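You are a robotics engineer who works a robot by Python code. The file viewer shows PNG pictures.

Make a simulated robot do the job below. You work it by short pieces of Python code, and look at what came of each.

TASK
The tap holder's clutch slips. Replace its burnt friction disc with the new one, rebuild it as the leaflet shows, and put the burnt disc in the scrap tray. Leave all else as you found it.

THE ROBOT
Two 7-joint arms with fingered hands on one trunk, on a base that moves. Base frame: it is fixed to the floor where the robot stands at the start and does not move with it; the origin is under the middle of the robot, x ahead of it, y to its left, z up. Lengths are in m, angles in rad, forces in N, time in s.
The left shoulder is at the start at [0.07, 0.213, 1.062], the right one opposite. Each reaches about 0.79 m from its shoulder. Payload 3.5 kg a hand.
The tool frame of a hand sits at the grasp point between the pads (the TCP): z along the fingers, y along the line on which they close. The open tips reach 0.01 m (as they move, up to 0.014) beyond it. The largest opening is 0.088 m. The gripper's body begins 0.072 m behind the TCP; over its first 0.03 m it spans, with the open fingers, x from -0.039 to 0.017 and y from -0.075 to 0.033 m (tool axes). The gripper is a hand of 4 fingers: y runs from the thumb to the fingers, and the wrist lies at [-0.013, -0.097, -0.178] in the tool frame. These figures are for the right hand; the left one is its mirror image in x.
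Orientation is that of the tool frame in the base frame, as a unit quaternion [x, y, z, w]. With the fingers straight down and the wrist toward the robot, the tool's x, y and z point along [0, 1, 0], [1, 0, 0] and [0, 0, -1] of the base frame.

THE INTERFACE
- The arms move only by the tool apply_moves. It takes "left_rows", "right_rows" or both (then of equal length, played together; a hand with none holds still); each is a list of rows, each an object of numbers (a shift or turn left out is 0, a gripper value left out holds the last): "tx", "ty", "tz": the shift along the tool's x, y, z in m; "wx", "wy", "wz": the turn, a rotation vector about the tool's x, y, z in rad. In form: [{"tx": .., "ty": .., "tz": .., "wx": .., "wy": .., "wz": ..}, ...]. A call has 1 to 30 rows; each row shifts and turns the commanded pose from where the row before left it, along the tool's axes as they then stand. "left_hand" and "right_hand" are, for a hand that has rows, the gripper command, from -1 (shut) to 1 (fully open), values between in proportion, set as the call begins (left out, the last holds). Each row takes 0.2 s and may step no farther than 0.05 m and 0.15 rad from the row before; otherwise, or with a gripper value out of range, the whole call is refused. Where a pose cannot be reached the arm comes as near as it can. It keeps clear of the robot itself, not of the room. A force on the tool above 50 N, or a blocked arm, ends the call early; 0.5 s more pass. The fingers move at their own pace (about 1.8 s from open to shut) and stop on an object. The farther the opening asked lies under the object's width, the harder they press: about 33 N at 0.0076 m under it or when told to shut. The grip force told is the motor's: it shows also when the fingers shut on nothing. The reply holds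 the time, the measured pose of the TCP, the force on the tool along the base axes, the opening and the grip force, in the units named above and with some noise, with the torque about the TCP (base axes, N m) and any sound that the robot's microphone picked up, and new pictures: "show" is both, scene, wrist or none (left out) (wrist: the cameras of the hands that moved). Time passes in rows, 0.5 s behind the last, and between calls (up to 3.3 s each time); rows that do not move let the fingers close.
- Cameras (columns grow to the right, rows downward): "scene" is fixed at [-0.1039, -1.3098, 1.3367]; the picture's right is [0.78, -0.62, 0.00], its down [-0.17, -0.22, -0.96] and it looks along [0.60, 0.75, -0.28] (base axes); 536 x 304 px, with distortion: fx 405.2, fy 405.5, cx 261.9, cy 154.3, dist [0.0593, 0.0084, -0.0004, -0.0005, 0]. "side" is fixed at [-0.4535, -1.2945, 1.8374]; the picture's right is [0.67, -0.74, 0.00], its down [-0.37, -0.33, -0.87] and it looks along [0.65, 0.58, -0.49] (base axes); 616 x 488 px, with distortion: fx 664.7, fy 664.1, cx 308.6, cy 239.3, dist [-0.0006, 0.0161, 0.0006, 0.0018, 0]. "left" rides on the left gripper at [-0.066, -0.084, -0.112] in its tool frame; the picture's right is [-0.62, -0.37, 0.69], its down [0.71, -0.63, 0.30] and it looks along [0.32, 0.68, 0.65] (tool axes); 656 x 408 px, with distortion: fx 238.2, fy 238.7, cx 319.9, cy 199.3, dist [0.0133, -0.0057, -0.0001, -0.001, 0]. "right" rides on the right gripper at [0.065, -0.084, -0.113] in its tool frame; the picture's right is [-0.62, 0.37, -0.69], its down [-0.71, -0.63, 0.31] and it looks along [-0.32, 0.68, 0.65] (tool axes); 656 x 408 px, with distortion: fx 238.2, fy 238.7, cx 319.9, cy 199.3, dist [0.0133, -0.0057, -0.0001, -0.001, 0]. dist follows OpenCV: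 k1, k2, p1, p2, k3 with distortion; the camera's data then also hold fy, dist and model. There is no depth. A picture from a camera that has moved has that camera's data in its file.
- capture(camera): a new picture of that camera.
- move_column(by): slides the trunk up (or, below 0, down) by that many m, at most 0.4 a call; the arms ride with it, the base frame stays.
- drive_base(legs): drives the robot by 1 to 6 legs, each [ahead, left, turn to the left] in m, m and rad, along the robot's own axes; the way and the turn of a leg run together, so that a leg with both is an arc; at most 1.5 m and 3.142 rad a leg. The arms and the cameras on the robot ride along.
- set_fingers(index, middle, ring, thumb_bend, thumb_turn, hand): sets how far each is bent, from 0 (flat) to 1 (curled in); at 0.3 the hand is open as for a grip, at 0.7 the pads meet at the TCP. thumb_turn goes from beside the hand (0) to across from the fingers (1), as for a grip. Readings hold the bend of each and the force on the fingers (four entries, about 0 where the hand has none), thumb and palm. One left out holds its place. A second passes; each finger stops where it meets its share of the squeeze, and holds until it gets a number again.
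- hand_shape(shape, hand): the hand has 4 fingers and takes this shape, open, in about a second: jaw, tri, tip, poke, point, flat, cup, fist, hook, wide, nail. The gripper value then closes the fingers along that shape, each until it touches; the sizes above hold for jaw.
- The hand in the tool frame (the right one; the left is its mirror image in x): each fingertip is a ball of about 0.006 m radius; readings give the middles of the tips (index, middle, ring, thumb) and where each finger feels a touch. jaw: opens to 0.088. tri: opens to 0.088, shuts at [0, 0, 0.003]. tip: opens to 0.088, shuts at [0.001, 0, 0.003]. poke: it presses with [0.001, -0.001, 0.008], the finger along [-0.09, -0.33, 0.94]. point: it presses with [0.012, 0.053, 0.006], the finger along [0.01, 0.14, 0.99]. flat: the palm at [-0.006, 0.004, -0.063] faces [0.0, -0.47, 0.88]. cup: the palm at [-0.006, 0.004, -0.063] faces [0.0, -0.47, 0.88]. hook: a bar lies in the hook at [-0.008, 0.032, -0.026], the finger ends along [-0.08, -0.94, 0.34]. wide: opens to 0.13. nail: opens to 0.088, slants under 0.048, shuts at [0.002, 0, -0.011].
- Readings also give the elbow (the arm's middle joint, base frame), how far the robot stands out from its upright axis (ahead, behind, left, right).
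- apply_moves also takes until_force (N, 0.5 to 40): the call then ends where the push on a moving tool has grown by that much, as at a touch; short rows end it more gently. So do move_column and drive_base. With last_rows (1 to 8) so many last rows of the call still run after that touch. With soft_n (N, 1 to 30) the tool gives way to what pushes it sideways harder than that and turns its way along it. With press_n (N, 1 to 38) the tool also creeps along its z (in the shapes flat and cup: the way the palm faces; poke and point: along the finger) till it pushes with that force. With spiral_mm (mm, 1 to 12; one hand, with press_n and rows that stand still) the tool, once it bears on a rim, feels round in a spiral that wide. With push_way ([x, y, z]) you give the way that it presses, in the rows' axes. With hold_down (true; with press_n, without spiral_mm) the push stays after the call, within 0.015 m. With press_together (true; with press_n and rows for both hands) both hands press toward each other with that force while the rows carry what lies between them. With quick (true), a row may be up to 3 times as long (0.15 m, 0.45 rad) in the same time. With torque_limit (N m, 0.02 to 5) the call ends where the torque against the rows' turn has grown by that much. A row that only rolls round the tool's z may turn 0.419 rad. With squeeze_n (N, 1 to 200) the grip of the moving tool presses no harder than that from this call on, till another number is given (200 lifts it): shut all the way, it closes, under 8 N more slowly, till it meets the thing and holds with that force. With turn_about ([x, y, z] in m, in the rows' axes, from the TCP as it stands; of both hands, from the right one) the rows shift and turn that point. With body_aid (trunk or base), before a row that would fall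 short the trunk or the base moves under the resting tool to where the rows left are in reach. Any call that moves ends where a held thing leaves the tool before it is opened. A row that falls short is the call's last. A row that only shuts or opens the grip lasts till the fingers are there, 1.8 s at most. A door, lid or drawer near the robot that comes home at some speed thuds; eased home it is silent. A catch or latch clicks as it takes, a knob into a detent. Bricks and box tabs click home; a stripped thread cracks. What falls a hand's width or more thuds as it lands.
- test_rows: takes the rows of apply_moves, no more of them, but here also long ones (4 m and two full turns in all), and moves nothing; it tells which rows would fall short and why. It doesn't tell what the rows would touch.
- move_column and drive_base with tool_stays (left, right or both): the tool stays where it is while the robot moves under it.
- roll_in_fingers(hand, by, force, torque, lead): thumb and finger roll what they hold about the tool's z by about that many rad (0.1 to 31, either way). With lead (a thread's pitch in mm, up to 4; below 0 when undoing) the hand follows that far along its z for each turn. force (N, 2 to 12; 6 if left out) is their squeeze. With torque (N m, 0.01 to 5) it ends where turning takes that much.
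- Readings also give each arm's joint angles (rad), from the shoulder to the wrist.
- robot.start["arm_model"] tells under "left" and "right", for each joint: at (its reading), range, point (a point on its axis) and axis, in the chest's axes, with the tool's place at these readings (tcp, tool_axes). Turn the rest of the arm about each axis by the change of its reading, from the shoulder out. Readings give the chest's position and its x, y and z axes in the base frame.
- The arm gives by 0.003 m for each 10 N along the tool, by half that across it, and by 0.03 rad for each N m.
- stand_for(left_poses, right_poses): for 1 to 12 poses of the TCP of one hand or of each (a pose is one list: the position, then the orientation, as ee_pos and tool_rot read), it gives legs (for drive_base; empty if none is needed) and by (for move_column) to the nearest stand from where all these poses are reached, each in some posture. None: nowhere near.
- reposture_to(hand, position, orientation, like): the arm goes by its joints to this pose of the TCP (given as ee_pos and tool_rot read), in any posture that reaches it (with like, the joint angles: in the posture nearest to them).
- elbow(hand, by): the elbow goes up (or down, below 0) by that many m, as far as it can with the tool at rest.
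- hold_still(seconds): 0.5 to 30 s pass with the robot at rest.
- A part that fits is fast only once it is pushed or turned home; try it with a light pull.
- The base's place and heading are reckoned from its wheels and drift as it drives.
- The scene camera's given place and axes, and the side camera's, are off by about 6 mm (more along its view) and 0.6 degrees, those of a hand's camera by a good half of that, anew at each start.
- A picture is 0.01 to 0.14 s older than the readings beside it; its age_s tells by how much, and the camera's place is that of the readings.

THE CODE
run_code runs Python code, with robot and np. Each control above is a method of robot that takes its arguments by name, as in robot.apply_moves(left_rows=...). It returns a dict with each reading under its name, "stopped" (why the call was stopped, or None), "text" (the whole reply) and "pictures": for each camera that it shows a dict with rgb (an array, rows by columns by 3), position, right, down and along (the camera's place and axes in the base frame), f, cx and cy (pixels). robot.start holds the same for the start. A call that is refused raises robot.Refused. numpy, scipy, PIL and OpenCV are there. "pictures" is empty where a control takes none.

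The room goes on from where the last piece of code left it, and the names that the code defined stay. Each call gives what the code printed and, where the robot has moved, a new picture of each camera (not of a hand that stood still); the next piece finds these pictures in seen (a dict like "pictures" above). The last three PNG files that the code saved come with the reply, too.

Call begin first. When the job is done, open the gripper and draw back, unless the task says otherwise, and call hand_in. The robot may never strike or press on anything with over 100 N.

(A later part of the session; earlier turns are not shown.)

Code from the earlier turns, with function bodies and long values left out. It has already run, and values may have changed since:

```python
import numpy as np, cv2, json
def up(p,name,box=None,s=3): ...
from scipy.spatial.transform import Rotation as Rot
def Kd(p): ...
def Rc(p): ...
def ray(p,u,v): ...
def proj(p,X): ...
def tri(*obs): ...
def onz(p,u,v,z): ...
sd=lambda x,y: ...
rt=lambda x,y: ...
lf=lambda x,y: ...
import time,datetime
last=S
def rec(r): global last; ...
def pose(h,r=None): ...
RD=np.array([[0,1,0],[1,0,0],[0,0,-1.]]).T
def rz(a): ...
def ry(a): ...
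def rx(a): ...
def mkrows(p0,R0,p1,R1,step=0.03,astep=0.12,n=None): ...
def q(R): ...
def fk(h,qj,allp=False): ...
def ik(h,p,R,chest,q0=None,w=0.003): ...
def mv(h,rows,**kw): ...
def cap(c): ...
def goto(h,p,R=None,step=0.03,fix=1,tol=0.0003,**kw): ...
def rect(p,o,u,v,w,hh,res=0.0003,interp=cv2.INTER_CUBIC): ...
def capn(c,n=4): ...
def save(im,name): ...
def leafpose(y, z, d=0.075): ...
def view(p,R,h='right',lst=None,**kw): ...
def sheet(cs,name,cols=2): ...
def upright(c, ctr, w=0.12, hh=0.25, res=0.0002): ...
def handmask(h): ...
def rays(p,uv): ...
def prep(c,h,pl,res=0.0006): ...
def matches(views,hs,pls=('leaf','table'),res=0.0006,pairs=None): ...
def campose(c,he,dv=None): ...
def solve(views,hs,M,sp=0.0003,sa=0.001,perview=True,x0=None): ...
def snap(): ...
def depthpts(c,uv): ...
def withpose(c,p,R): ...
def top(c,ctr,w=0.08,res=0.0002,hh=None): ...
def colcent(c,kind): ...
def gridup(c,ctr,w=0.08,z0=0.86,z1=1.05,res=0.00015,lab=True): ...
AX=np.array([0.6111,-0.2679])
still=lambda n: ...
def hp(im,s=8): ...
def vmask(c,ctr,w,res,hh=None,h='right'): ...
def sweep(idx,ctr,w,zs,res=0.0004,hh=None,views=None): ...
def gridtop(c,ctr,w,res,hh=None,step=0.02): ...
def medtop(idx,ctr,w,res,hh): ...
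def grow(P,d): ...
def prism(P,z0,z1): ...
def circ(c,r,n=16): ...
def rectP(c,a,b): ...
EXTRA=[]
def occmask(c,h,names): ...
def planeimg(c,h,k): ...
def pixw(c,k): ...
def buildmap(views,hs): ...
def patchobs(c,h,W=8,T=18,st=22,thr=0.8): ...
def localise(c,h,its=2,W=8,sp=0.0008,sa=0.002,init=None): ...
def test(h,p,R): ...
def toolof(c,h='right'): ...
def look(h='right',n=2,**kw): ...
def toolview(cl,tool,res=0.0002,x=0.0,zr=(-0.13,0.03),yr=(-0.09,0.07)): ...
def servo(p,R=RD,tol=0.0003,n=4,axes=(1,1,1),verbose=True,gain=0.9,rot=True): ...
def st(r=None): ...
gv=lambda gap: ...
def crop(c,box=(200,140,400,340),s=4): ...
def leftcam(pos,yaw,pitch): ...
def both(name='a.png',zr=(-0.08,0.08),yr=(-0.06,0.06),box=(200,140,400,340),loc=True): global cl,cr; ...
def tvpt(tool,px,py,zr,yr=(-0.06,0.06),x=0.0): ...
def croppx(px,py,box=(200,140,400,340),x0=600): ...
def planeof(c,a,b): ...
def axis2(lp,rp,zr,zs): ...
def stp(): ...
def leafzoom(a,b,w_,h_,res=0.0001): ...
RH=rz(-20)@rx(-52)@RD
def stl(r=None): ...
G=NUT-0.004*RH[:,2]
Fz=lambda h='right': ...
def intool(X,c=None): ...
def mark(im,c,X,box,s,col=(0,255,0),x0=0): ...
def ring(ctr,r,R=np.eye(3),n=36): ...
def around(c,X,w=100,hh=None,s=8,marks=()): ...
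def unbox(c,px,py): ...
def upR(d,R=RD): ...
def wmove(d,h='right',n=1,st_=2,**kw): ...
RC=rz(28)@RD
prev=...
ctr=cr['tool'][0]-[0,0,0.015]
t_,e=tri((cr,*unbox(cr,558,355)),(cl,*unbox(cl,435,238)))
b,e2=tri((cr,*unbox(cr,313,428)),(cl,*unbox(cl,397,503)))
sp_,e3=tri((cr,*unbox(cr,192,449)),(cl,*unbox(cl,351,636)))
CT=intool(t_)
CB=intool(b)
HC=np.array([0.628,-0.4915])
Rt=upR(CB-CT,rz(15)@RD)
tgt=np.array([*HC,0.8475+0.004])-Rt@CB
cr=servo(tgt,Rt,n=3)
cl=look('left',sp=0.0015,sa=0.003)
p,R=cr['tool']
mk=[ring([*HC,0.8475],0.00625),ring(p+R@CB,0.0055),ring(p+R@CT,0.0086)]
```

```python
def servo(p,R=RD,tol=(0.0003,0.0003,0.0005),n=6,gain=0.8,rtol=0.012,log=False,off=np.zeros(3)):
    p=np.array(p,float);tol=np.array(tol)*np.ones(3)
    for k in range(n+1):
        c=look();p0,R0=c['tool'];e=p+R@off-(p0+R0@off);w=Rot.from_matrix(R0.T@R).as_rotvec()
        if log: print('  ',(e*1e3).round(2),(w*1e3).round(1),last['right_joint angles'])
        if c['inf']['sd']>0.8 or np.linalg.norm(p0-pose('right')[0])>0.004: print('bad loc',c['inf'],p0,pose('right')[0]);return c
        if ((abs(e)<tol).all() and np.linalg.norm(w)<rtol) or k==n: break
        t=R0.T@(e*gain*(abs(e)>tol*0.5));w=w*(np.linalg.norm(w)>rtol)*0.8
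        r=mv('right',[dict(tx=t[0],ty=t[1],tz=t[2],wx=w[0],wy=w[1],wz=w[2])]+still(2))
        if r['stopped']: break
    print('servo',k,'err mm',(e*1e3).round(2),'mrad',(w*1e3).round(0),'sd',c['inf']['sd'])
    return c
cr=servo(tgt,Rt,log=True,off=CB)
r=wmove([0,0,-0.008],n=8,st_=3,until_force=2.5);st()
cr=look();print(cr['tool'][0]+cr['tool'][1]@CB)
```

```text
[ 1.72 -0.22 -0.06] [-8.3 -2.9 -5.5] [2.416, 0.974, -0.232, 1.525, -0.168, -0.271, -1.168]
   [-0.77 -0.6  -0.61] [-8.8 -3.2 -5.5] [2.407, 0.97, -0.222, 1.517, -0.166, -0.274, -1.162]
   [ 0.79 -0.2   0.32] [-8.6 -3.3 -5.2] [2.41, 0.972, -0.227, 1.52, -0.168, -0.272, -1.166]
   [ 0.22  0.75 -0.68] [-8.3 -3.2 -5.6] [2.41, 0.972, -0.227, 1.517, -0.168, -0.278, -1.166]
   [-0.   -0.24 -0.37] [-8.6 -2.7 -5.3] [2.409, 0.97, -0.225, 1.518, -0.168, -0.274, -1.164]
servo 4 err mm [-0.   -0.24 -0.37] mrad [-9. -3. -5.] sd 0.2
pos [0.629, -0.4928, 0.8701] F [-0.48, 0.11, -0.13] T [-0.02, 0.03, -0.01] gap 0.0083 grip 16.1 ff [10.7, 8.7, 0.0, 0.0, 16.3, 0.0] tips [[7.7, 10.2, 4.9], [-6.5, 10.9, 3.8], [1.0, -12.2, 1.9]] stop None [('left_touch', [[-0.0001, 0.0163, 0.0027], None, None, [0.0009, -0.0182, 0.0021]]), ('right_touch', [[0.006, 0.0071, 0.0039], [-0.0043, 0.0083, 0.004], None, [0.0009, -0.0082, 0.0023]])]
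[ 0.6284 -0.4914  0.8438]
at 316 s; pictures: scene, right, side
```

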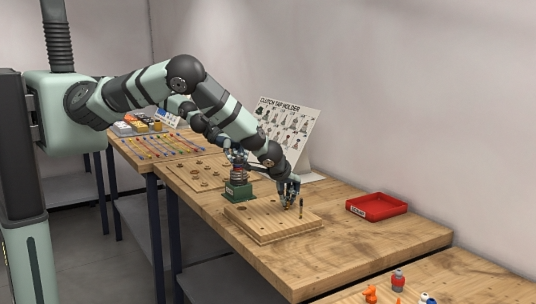

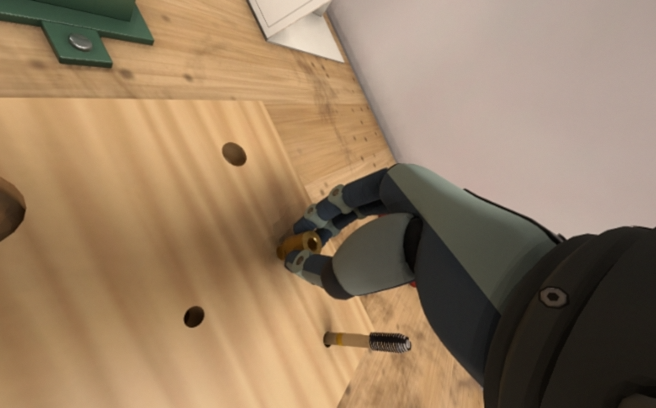

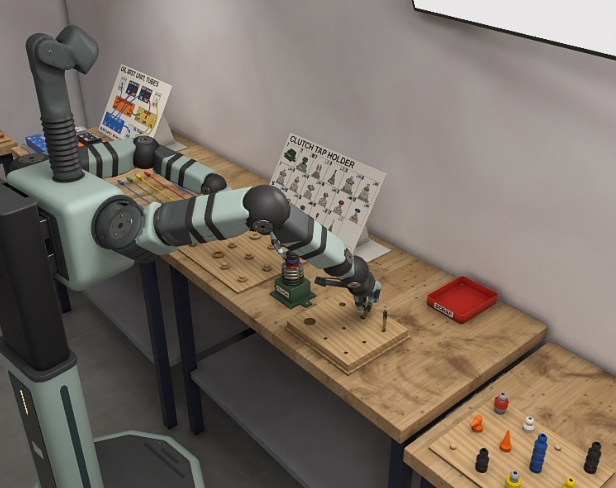

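```python
r=wmove([0,0,-0.012],n=10,st_=3,until_force=2.5);st()
cr=look();print(cr['tool'][0],cr['tool'][0]+cr['tool'][1]@CB)
if r['stopped']:
    COLP=cr['tool']
    r=mv('right',still(6),right_hand=gv(0.03));st()
    r=wmove([0,0,0.04],n=4)
    cr=look();cl=look('left',sp=0.0015,sa=0.003)
mk=[ring([*HC,0.8675],0.0086)]
save(np.hstack([around(cr,[*HC,0.86],100,s=6,marks=mk),around(cl,[*HC,0.86],100,s=6,marks=mk)]),'a.png')
```

```text
STOPPED: stopped in row 8 (right hand): the force on the tool changed by as much as was asked; the commanded pose now lies on the row's line, as far along as the tool got
pos [0.6284, -0.4935, 0.8625] F [-1.6, 0.4, 1.2] T [0.0, 0.02, 0.0] gap 0.0084 grip 15.8 ff [10.7, 8.2, 0.0, 0.0, 17.0, 0.0] tips [[8.4, 9.8, 3.5], [-5.8, 9.8, 3.1], [1.0, -12.2, 1.9]] stop stopped in row 8 (right hand): the force on the tool changed by as much as was asked; the commanded pose now lies on the row's line, as far along as the tool got [('left_touch', [[-0.0005, 0.0162, 0.004], None, None, [0.0011, -0.0176, 0.0018]]), ('right_touch', [[0.0059, 0.0078, 0.0033], [-0.0041, 0.0083, 0.0039], None, [0.0007, -0.0077, 0.0018]])]
[ 0.6291 -0.4929  0.8634] [ 0.6285 -0.4918  0.8369]
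pos [0.6301, -0.4927, 0.8627] F [-0.49, 0.1, 0.33] T [0.05, 0.0, 0.04] gap 0.031 grip 0.1 ff [0.1, 0.1, 0.0, 0.0, 0.0, 0.0] tips [[6.4, 21.1, 2.9], [-8.1, 21.1, 4.0], [0.4, -22.4, 2.2]] stop None [('left_touch', [[-0.0005, 0.0167, 0.0042], None, None, [0.0015, -0.0173, 0.0021]])]
at 321 s; pictures: scene, right, side, a.png
```

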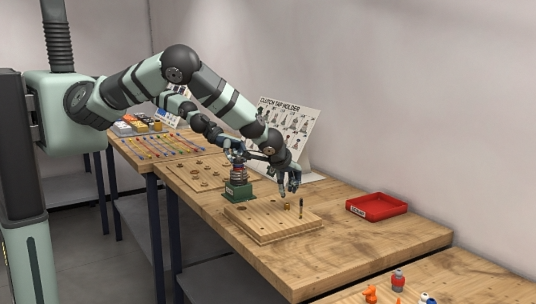

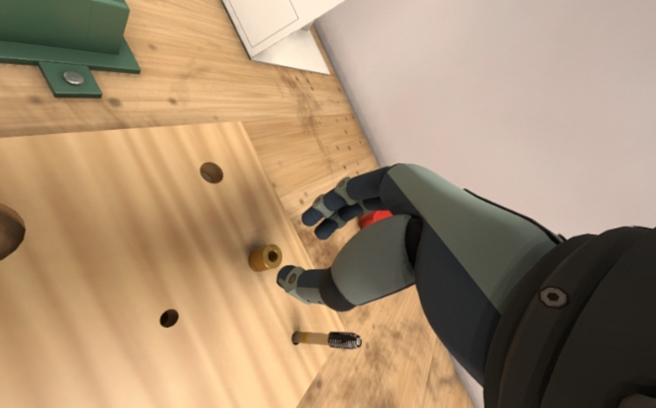

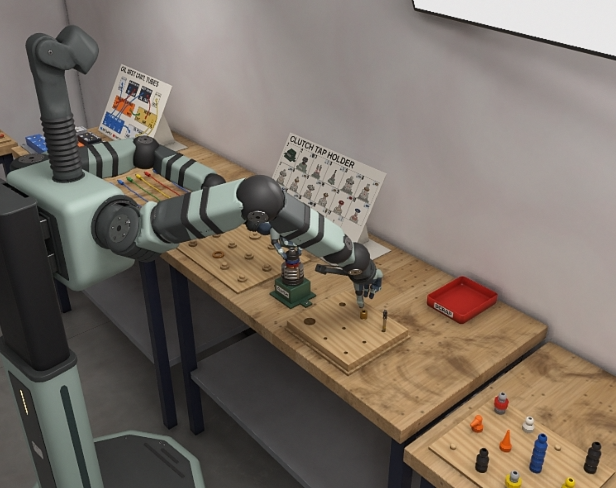

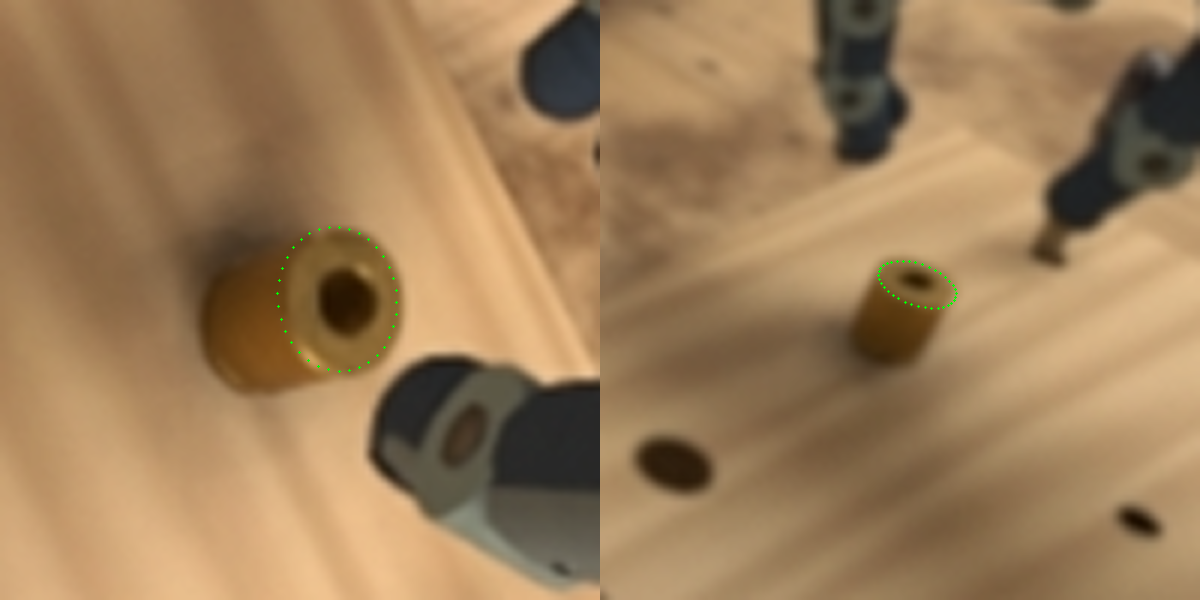

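```python
EXTRA.append(prism(circ(HC,0.011),0.847,0.87))
r=mv('left',still(6),left_hand=gv(0.06));stl()
r=goto('left',G-0.10*RH[:,2]+[0,0.02,0],RH,fix=0,until_force=4)
r=goto('left',G-0.10*RH[:,2]+[0.03,0.06,0],RH,fix=0)
rec(robot.hand_shape(shape='jaw',hand='left'))
LOBS=leftcam([0.612,-0.045,0.938],-78,58);print(LOBS[0],test('left',*LOBS))
r=goto('left',*LOBS,fix=1);print(r['left_joint angles'],r['left_elbow'])
goto('right',[0.62,-0.45,1.0],RD,fix=0,right_hand=gv(0.05))
goto('right',[AX[0],AX[1],1.0],rz(-15)@RD,fix=1)
cl=look('left',sp=0.0015,sa=0.003);N0=cl;print(cl['inf'],cl['position'])
AX=np.array([0.6113,-0.2679])
r=goto('right',[AX[0],AX[1],0.950],rz(-15)@RD,fix=0,until_force=2.5);st()
cr=servo([AX[0],AX[1],0.9495],rz(-15)@RD)
cl=look('left',sp=0.0015,sa=0.003)
save(np.hstack([gridup(N0,AX,0.08,0.88,0.98,0.000125),gridup(cl,AX,0.09,0.88,0.98,0.000125)]),'a.png')
```

```text
L pos [0.6133, -0.2658, 0.9473] F [-0.13, 0.03, 0.13] gap 0.0617 ff [0.1, 0.0, 0.1, 0.0, 0.0, 0.1] tips [[-0.1, 35.7, 3.7], [0.4, -37.4, 1.9]] stop None None
[ 0.7056 -0.1677  0.9499] every row is in reach
left fingertips at the last pose, as now bent (base frame): [[0.705, -0.197, 0.99], [0.718, -0.192, 0.986], [0.731, -0.188, 0.985], [0.699, -0.144, 0.907]]
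[1.283, 0.089, 1.112, 0.892, -0.688, -0.459, -1.454] [0.4838, 0.213, 1.0711]
{'n': 228, 'sd': 0.24, 'rms': 0.067, 'd': array([-0.3,  0.6, -0.6,  0.8,  1.5,  1.2])} [ 0.6136 -0.0441  0.9407]
pos [0.613, -0.268, 0.9516] F [0.23, 0.07, 0.01] T [0.0, 0.03, 0.02] gap 0.0486 grip 0.0 ff [0.1, 0.0, 0.0, 0.0, 0.0, 0.0] tips [[7.2, 30.5, 3.6], [-7.8, 30.6, 2.7], [-0.1, -30.9, 1.4]] stop None []
servo 3 err mm [ 0.16 -0.15 -0.18] mrad [ 1. -0.  0.] sd 0.21
at 344 s; pictures: scene, right, left, side, a.png
```

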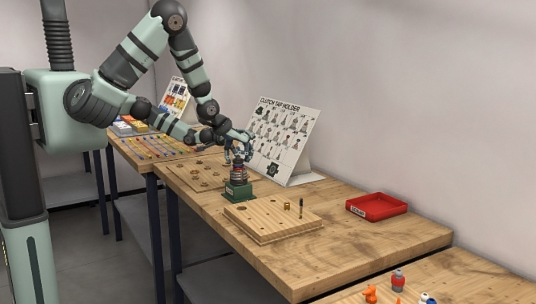

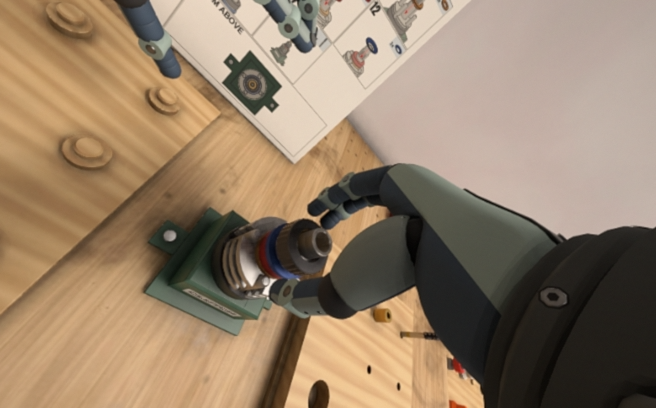

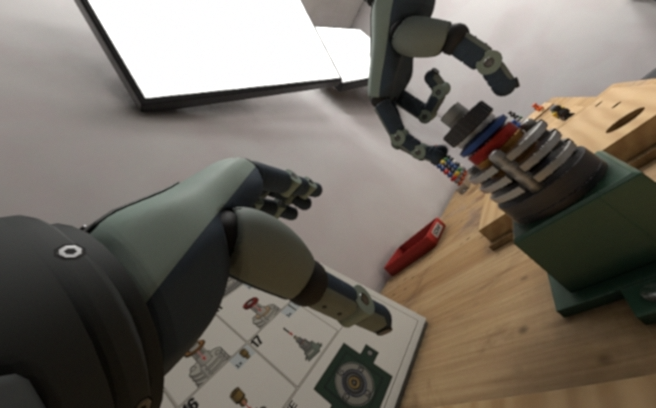

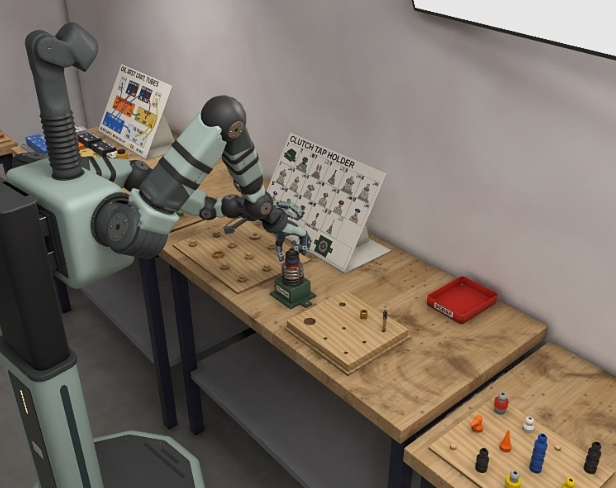

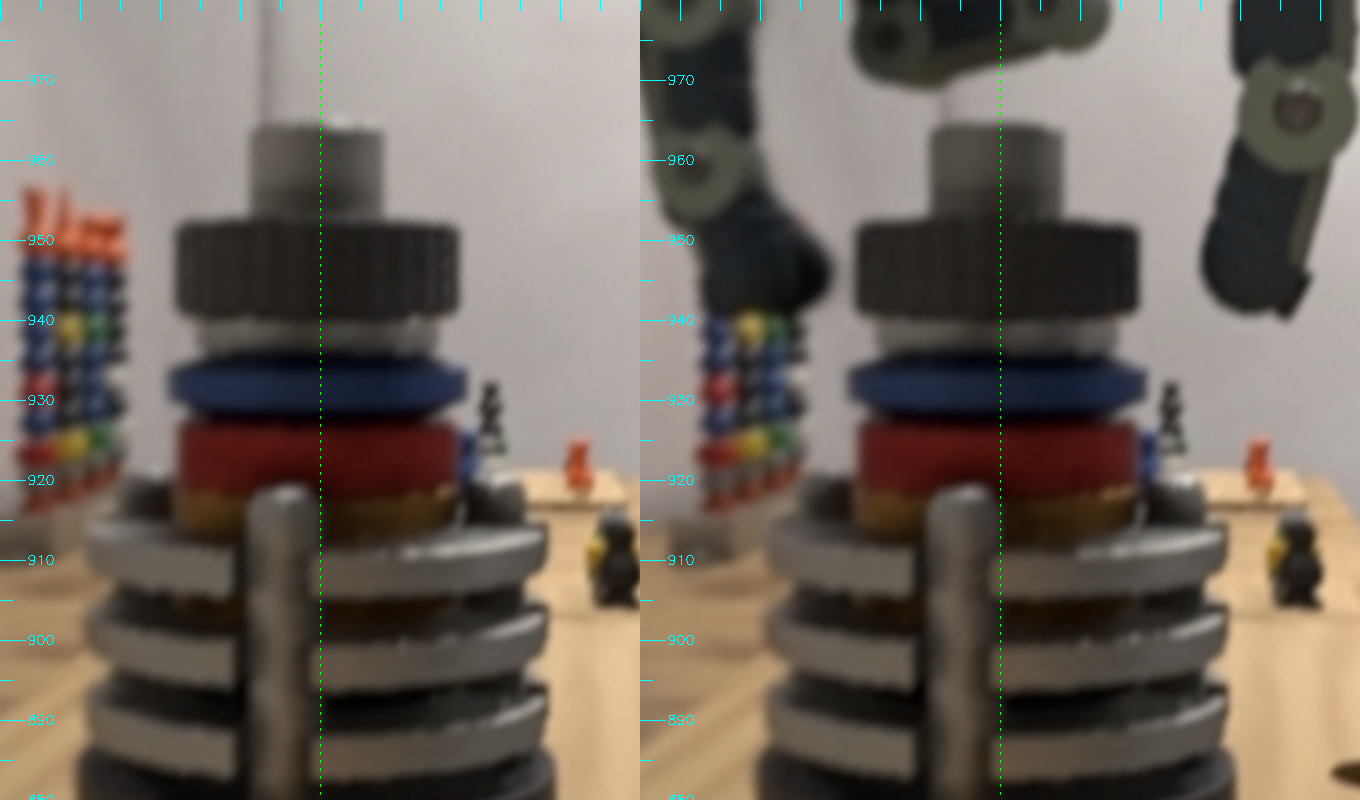

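```python
r=mv('right',still(2),right_hand=gv(0.04),squeeze_n=15)
r=mv('right',still(8),right_hand=-1,squeeze_n=15);st()
def yaw(): R=pose('right')[1];return np.degrees(np.arctan2(R[1,1],R[0,1]))
for k in range(7):
    r=mv('right',[dict(wz=-0.07)]*4+still(3),torque_limit=0.5)
    print(round(yaw(),1),r['right_ee_pos'],r.get('right_mean force'),r['right_ft_torque'],r['right_finger forces'],r.get('heard'),r['right_joint angles'])
    if r['stopped']: break
cl=look('left',sp=0.0015,sa=0.003)
save(gridup(cl,AX,0.09,0.88,0.98,0.000125),'a.png')
```

```text
pos [0.6114, -0.2687, 0.95] F [0.12, -0.15, 0.09] T [0.01, -0.01, -0.02] gap 0.0276 grip 10.0 ff [5.7, 3.3, 0.1, 0.0, 9.5, 0.0] tips [[6.5, 20.0, 3.6], [-8.1, 19.8, 2.6], [0.3, -21.1, 2.0]] stop None [('right_touch', [[0.0064, 0.0157, 0.0028], [-0.0049, 0.016, 0.0032], None, [0.0003, -0.0173, 0.0015]])]
1.1 [0.611, -0.2688, 0.9502] [0.86, -0.9, 0.02] [-0.01, -0.04, -0.05] [8.2, 8.2, 0.0, 0.0, 13.1, 0.1] None [2.597, 0.461, 0.038, 2.197, 0.199, 0.274, -0.38]
17.1 [0.6114, -0.2697, 0.9498] [2.61, 0.3, 0.13] [0.02, -0.01, -0.21] [8.5, 9.8, 0.0, 0.0, 13.5, 0.0] None [2.615, 0.564, -0.03, 2.143, 0.037, 0.127, -0.761]
33.1 [0.6101, -0.2667, 0.949] [1.79, 1.9, -0.37] [0.02, -0.05, -0.22] [6.9, 7.7, 0.0, 0.0, 13.5, 0.2] None [2.597, 0.614, -0.068, 2.058, -0.084, -0.079, -1.051]
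49.1 [0.6103, -0.2665, 0.949] [-0.99, 1.79, -0.01] [0.04, -0.01, -0.19] [6.7, 7.3, 0.0, 0.1, 14.5, 0.0] None [2.548, 0.623, -0.077, 1.946, -0.178, -0.305, -1.274]
65.2 [0.6101, -0.2665, 0.9489] [-2.4, 1.41, 1.13] [0.02, -0.01, -0.16] [6.7, 7.4, 0.0, 0.0, 14.0, 0.0] None [2.478, 0.609, -0.072, 1.82, -0.267, -0.538, -1.461]
81.1 [0.6101, -0.2668, 0.949] [-1.57, 1.0, 0.16] [0.01, -0.03, -0.13] [6.9, 7.1, 0.0, 0.0, 13.7, 0.0] None [2.396, 0.572, -0.054, 1.688, -0.346, -0.759, -1.609]
97.2 [0.6106, -0.2672, 0.9491] [-2.07, 1.09, -0.01] [0.03, 0.02, -0.09] [8.0, 6.9, 0.0, 0.0, 13.5, 0.0] None [2.309, 0.527, -0.031, 1.548, -0.429, -0.97, -1.747]
at 359 s; pictures: scene, right, side, a.png
```

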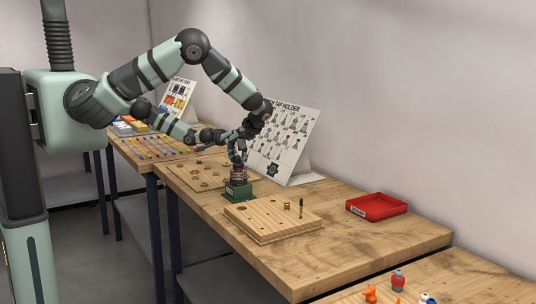

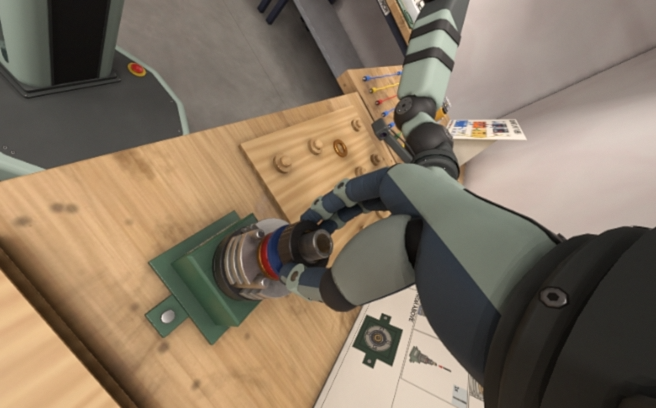

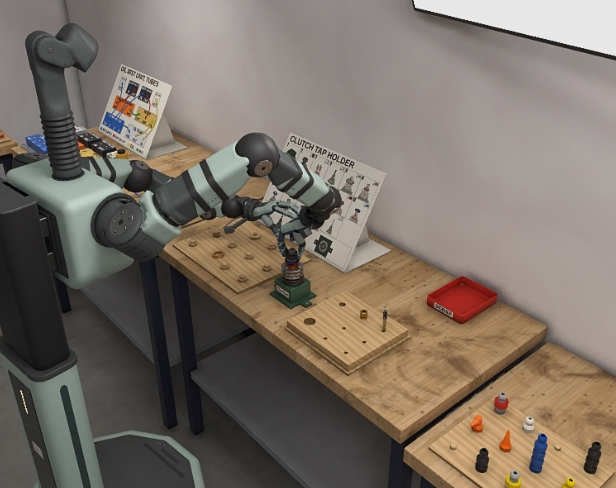

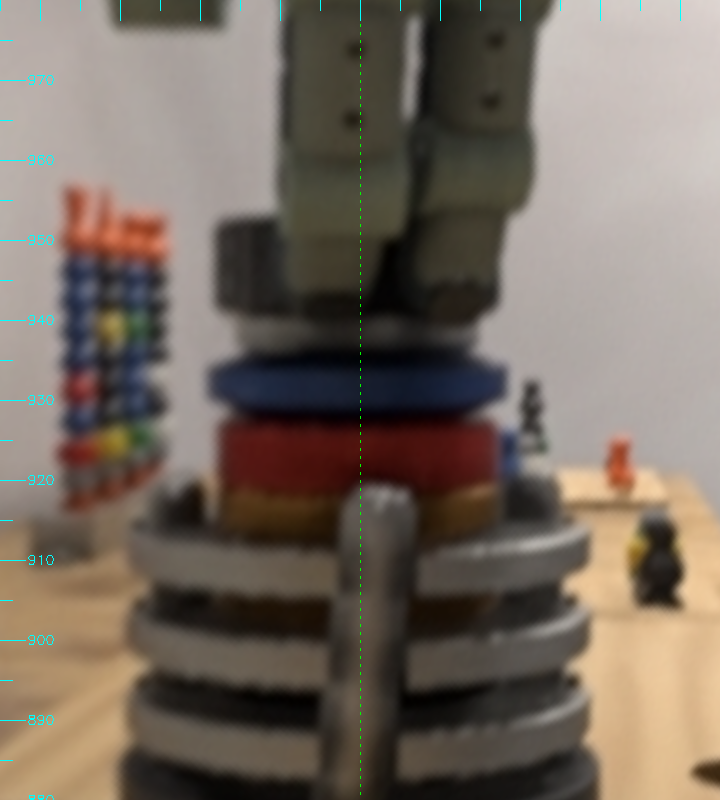

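```python
def nuttop(c=None):
    c=c or look('left',sp=0.0015,sa=0.003)
    im=upright(c,[AX[0],AX[1],0.955],0.05,0.04,0.0001).astype(float).mean(2)
    out=[]
    for a,b in((110,140),(360,390)):
        pr=im[:,a:b].mean(1);g=np.gradient(cv2.GaussianBlur(pr[:,None],(0,0),3)[:,0]);
        k=np.where(pr<75)[0];k=k[k>30]
        # lowest long dark run = the nut
        runs=np.split(k,np.where(np.diff(k)>1)[0]+1);runs=[x for x in runs if len(x)>70]
        if not runs: out.append(np.nan);continue
        k0=runs[0][0];k1=max(0,k0-25)+np.argmin(g[max(0,k0-25):k0+10]);out.append(0.975-k1*0.0001)
    return np.array(out),c
print('start',nuttop(N0)[0])
def turn(deg,step=0.14,dz=0.0,**kw):
    a=np.radians(deg);n=int(np.ceil(abs(a)/step))
    return mv('right',[dict(wz=-a/n,tz=-dz/n)]*n+still(3),**kw)
TURNED=112.
def regrip(z,y0=-15,sq=12):
    mv('right',still(5),right_hand=gv(0.049))
    turn(y0-yaw())
    c=servo([AX[0],AX[1],z],rz(y0)@RD,tol=(0.0005,0.0005,0.0006),n=3)
    return c
def grip(sq,pre=0.04,n=9):
    mv('right',still(2),right_hand=gv(pre),squeeze_n=sq)
    return mv('right',still(n),right_hand=-1,squeeze_n=sq)
zn=0.9525
for k in range(3):
    regrip(zn-0.002)
    t,cl=nuttop();print('turned',TURNED,'top',t);zn=np.nanmean(t)
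    grip(12)
    for j in range(2):
        r=turn(60,dz=0.0003,torque_limit=0.4);TURNED+=60
        print('   ',round(yaw(),1),r['right_ee_pos'],r.get('right_mean force'),r['right_ft_torque'],r['right_finger forces'],r.get('heard'))
    if r['stopped']: break
regrip(zn-0.0015)
t,cl=nuttop();print('turned',TURNED,'top',t)
save(gridup(cl,AX,0.09,0.88,0.98,0.000125),'a.png')
```

```text
start [0.9525 0.9521]
servo 3 err mm [-0.6  -0.19 -0.47] mrad [1. 2. 1.] sd 0.21
turned 112.0 top [0.9529 0.9525]
    45.3 [0.611, -0.2671, 0.9502] [0.84, 2.64, 0.25] [0.06, -0.01, -0.06] [6.0, 7.3, 0.0, 0.0, 11.0, 0.0] None
    105.1 [0.6114, -0.2692, 0.9509] [-1.45, 1.37, 0.24] [0.01, 0.02, -0.02] [6.6, 7.0, 0.0, 0.0, 10.7, 0.0] None
servo 2 err mm [-0.39 -0.08 -0.17] mrad [-3.  1.  1.] sd 0.21
turned 232.0 top [0.9533 0.953 ]
    45.2 [0.6119, -0.2669, 0.9502] [1.13, -0.43, -0.26] [-0.05, 0.0, -0.03] [7.1, 4.5, 0.0, 0.1, 11.0, 0.0] None
    104.9 [0.6113, -0.267, 0.9505] [0.43, 1.17, 0.34] [0.01, -0.01, 0.01] [7.1, 4.5, 0.0, 0.0, 10.6, 0.1] None
servo 0 err mm [ 0.44 -0.43  0.28] mrad [-3. -0.  3.] sd 0.21
turned 352.0 top [0.9539 0.9535]
    45.1 [0.6116, -0.2682, 0.9501] [1.98, 1.17, 0.18] [0.03, -0.02, -0.04] [7.4, 5.9, 0.0, 0.0, 10.7, 0.0] None
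    105.1 [0.6114, -0.2677, 0.9503] [1.04, 0.66, 0.53] [-0.01, 0.01, -0.03] [5.5, 4.3, 0.0, 0.0, 8.1, 0.1] None
servo 2 err mm [ 0.07  0.31 -0.22] mrad [-3.  1.  1.] sd 0.2
turned 472.0 top [0.9544 0.954 ]
at 413 s; pictures: scene, right, side, a.png
```

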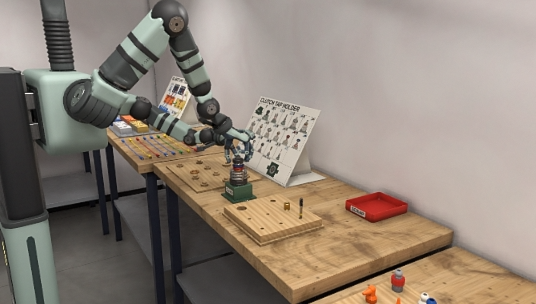

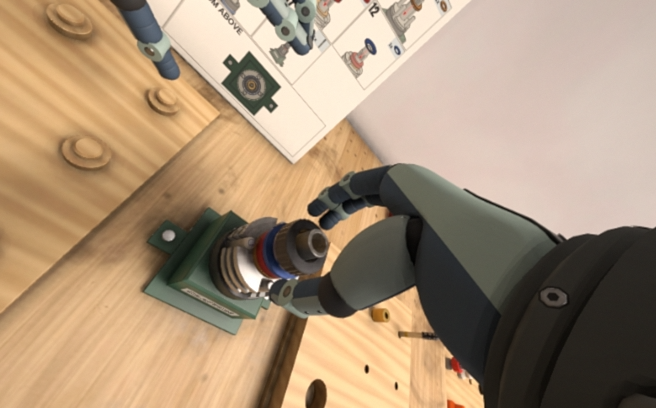

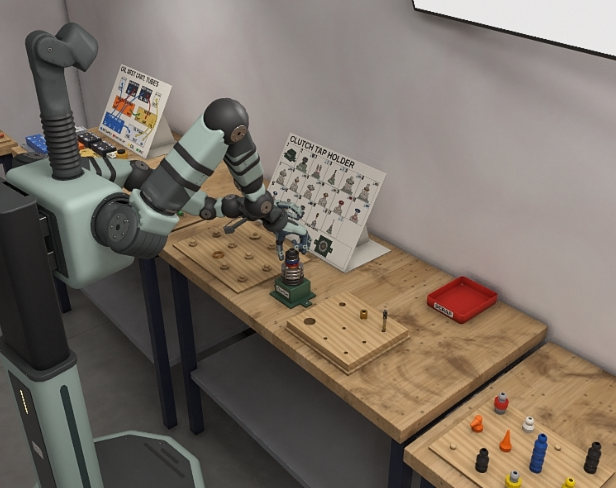

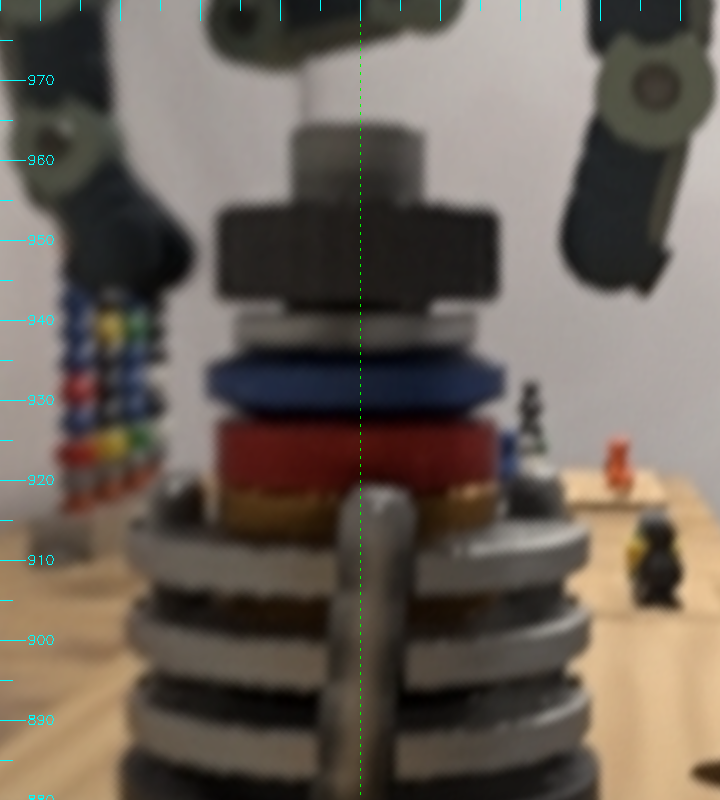

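```python
def pulltest():
    r=mv('right',[dict(tz=-0.001)]*4+still(3),until_force=3.5)
    f=Fz();free=(not r['stopped']) and f>-1.8
    return free,f
free=False;t0=time.time()
for k in range(8):
    zn=np.nanmean(t);grip(12)
    r=turn(120,dz=0.0005,torque_limit=0.4);TURNED+=120
    print('   ',round(yaw(),1),r['right_ee_pos'],r.get('right_mean force'),r['right_ft_torque'],r['right_finger forces'],r.get('heard'))
    if r['stopped']: break
    z0=pose('right')[0][2]
    r=mv('right',[dict(tz=-0.001)]*2+still(3));f=Fz();print('    pull',f,r.get('heard'))
    if f>-1.6:
        r=mv('right',[dict(tz=-0.001)]*2+still(3));f2=Fz();print('    pull2',f2)
        if f2>-1.8: free=True;break
        mv('right',[dict(tz=0.002)])
    mv('right',[dict(tz=0.002)]+still(1))
    regrip(zn-0.002)
    t,cl=nuttop();print('turned',TURNED,'top',t)
print(free,time.time()-t0)
cl=look('left',sp=0.0015,sa=0.003)
save(gridup(cl,AX,0.09,0.90,0.99,0.000125),'a.png')
```

```text
104.9 [0.6119, -0.268, 0.9523] [-1.12, 1.49, 2.37] [0.03, -0.01, -0.04] [5.5, 6.7, 0.0, 0.0, 11.1, 0.0] None
    pull -1.98 None
servo 3 err mm [-0.37 -0.23  0.32] mrad [-3.  1.  1.] sd 0.2
turned 592.0 top [0.955  0.9545]
    104.9 [0.611, -0.2683, 0.953] [1.07, 1.49, -0.48] [0.03, 0.0, -0.03] [6.0, 5.6, 0.0, 0.0, 9.1, 0.0] None
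    pull -2.97 None
servo 2 err mm [ 0.42 -0.35 -0.3 ] mrad [-0.  0.  6.] sd 0.21
turned 712.0 top [0.9555 0.9552]
    105.7 [0.6114, -0.2687, 0.9533] [2.41, 0.4, 2.16] [0.01, 0.02, -0.04] [5.9, 6.5, 0.0, 0.0, 11.3, 0.0] None
    pull -1.21 None
    pull2 -4.68
servo 0 err mm [-0.42 -0.05  0.03] mrad [ 0.  6. -4.] sd 0.21
turned 832.0 top [0.956  0.9557]
    104.5 [0.6111, -0.2667, 0.9533] [-0.09, -0.41, 2.08] [-0.02, 0.05, -0.03] [4.9, 6.4, 0.0, 0.0, 11.4, 0.1] None
    pull -2.11 None
servo 0 err mm [ 0.29 -0.39  0.53] mrad [-4.  0. -1.] sd 0.2
turned 952.0 top [0.9566 0.9561]
    104.8 [0.612, -0.2669, 0.9538] [-2.51, 0.37, 0.63] [0.0, -0.01, -0.04] [5.3, 5.9, 0.1, 0.0, 10.0, 0.0] None
    pull -2.39 None
servo 1 err mm [-0.34 -0.11  0.24] mrad [-2. -3.  2.] sd 0.21
turned 1072.0 top [0.9571 0.9567]
    105.3 [0.6111, -0.267, 0.9537] [1.5, 0.93, 0.26] [-0.01, -0.02, -0.01] [6.2, 6.5, 0.1, 0.1, 11.3, 0.0] None
    pull -1.94 None
servo 1 err mm [0.33 0.4  0.37] mrad [-1.  3.  0.] sd 0.21
turned 1192.0 top [0.9576 0.9572]
    105.2 [0.6105, -0.2683, 0.9547] [1.33, 0.23, 2.43] [0.04, -0.04, -0.02] [5.8, 5.9, 0.1, 0.0, 10.7, 0.0] None
    pull 0.68 None
    pull2 -4.34
servo 3 err mm [-0.34 -0.31 -0.03] mrad [-1.  3.  0.] sd 0.22
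turned 1312.0 top [0.9581 0.9579]
    104.7 [0.6112, -0.2687, 0.9549] [-1.24, 1.47, 0.0] [0.03, -0.01, -0.04] [5.7, 6.7, 0.0, 0.1, 11.1, 0.0] None
    pull -1.81 None
servo 3 err mm [ 0.12  0.16 -0.42] mrad [-2.  1.  2.] sd 0.22
turned 1432.0 top [0.9586 0.9582]
False 344.85184121131897
at 547 s; pictures: scene, right, side, a.png
```

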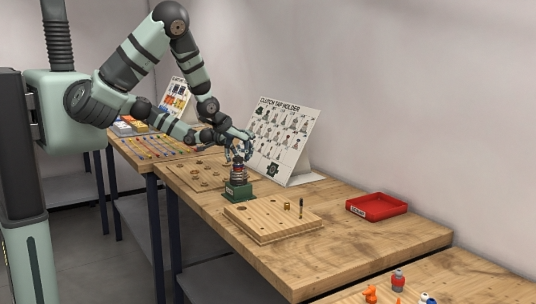

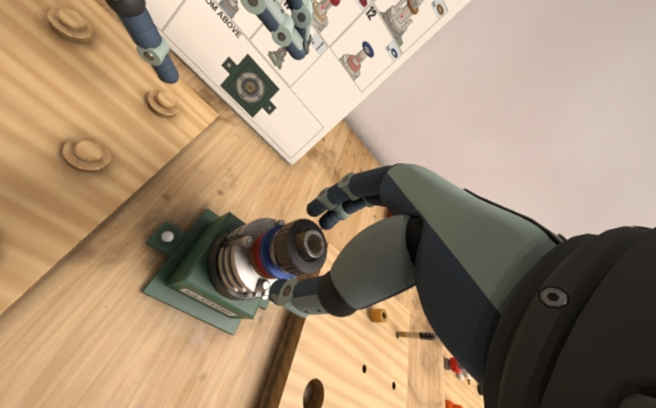

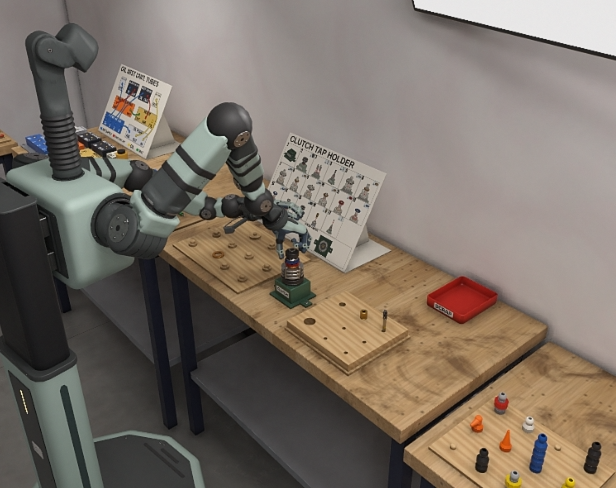

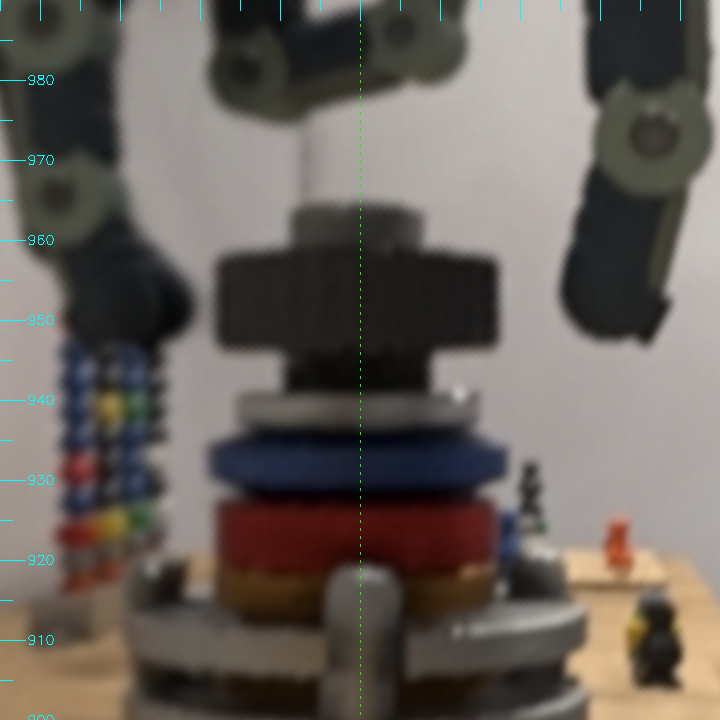

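```python
def unscrew(n):
    global t,cl,TURNED
    for k in range(n):
        zn=np.nanmean(t);grip(12)
        r=turn(120,dz=0.0008,torque_limit=0.4);TURNED+=120
        print('   ',round(yaw(),1),r['right_ee_pos'],r.get('right_mean force'),r['right_ft_torque'],r.get('heard'))
        if r['stopped']: return False
        r=mv('right',[dict(tz=-0.001)]*2+still(3));f=Fz();print('    pull',f,r.get('heard'))
        if f>-2.0:
            r=mv('right',[dict(tz=-0.001)]*2+still(3));f2=Fz();print('    pull2',f2)
            if f2>-2.0: return True
            mv('right',[dict(tz=0.002)])
        mv('right',[dict(tz=0.002)]+still(1))
        regrip(zn-0.002)
        t,cl=nuttop();print('turned',TURNED,'top',t)
    return False
free=unscrew(8); print(free)
cl=look('left',sp=0.0015,sa=0.003)
save(gridup(cl,AX,0.09,0.90,0.99,0.000125),'a.png')
```

```text
105.2 [0.6118, -0.2672, 0.9569] [1.01, -0.48, -0.32] [-0.02, 0.01, -0.02] None
    pull -0.59 None
    pull2 -0.52
True
at 557 s; pictures: scene, right, side, a.png
```

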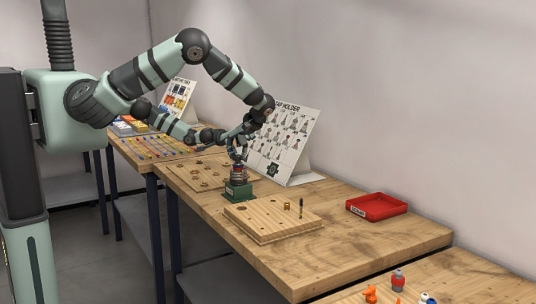

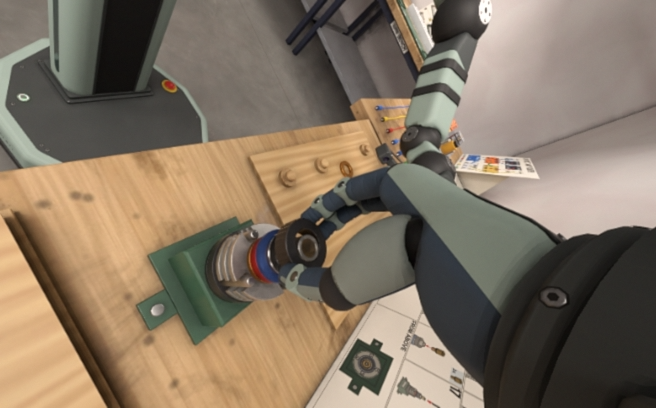

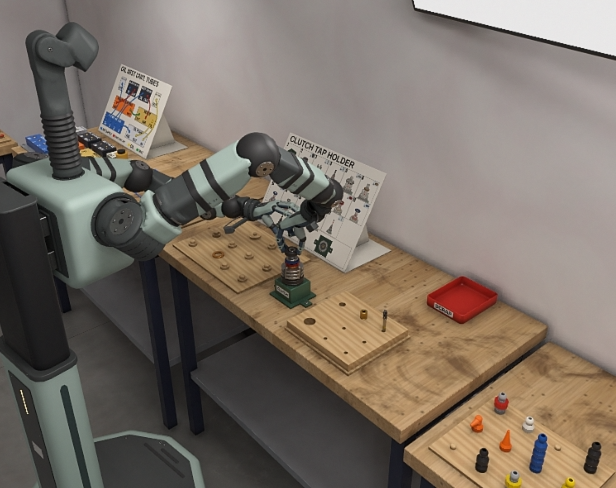

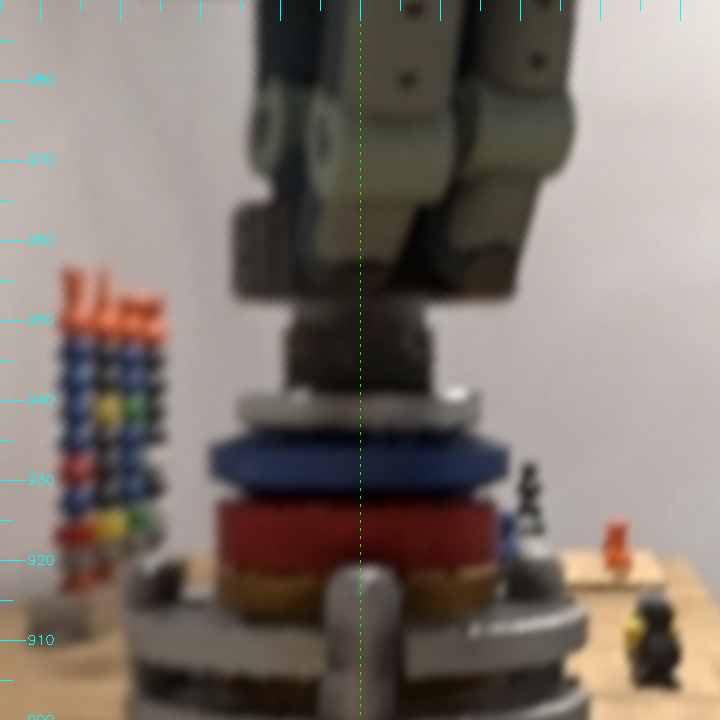

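```python
r=wmove([0,0,0.03],n=10,until_force=4);st()
turn(0-yaw())
cr=servo([AX[0],AX[1],0.99],RD,tol=0.001,n=2);cl=look('left',sp=0.0015,sa=0.003)
p,R=cr['tool']
def tring(c,ctr,r,n=36): p,R=c['tool'];return ring(p+R@np.array(ctr),r,R,n)
mk=[tring(cr,[0,0,-0.003],0.0175),tring(cr,[0,0,-0.003],0.0095)]
save(np.hstack([gridup(cl,AX,0.09,0.91,1.01,0.000125),around(cr,p,100,marks=mk)]),'a.png');print(p)
```

```text
pos [0.6101, -0.2668, 0.9919] F [-0.05, 0.19, -0.29] T [0.0, 0.02, 0.05] gap 0.0278 grip 11.4 ff [6.6, 4.3, 0.0, 0.0, 10.9, 0.0] tips [[7.8, 18.8, 3.0], [-6.8, 18.6, 1.7], [1.2, -21.8, 1.8]] stop None [('right_touch', [[0.0079, 0.0159, 0.0035], [-0.0057, 0.0143, 0.001], None, [0.0007, -0.0173, 0.0023]])]
servo 2 err mm [ 0.24  0.44 -0.09] mrad [-4.  1.  2.] sd 0.28
[ 0.6111 -0.2683  0.9901]
at 564 s; pictures: scene, right, side, a.png
```

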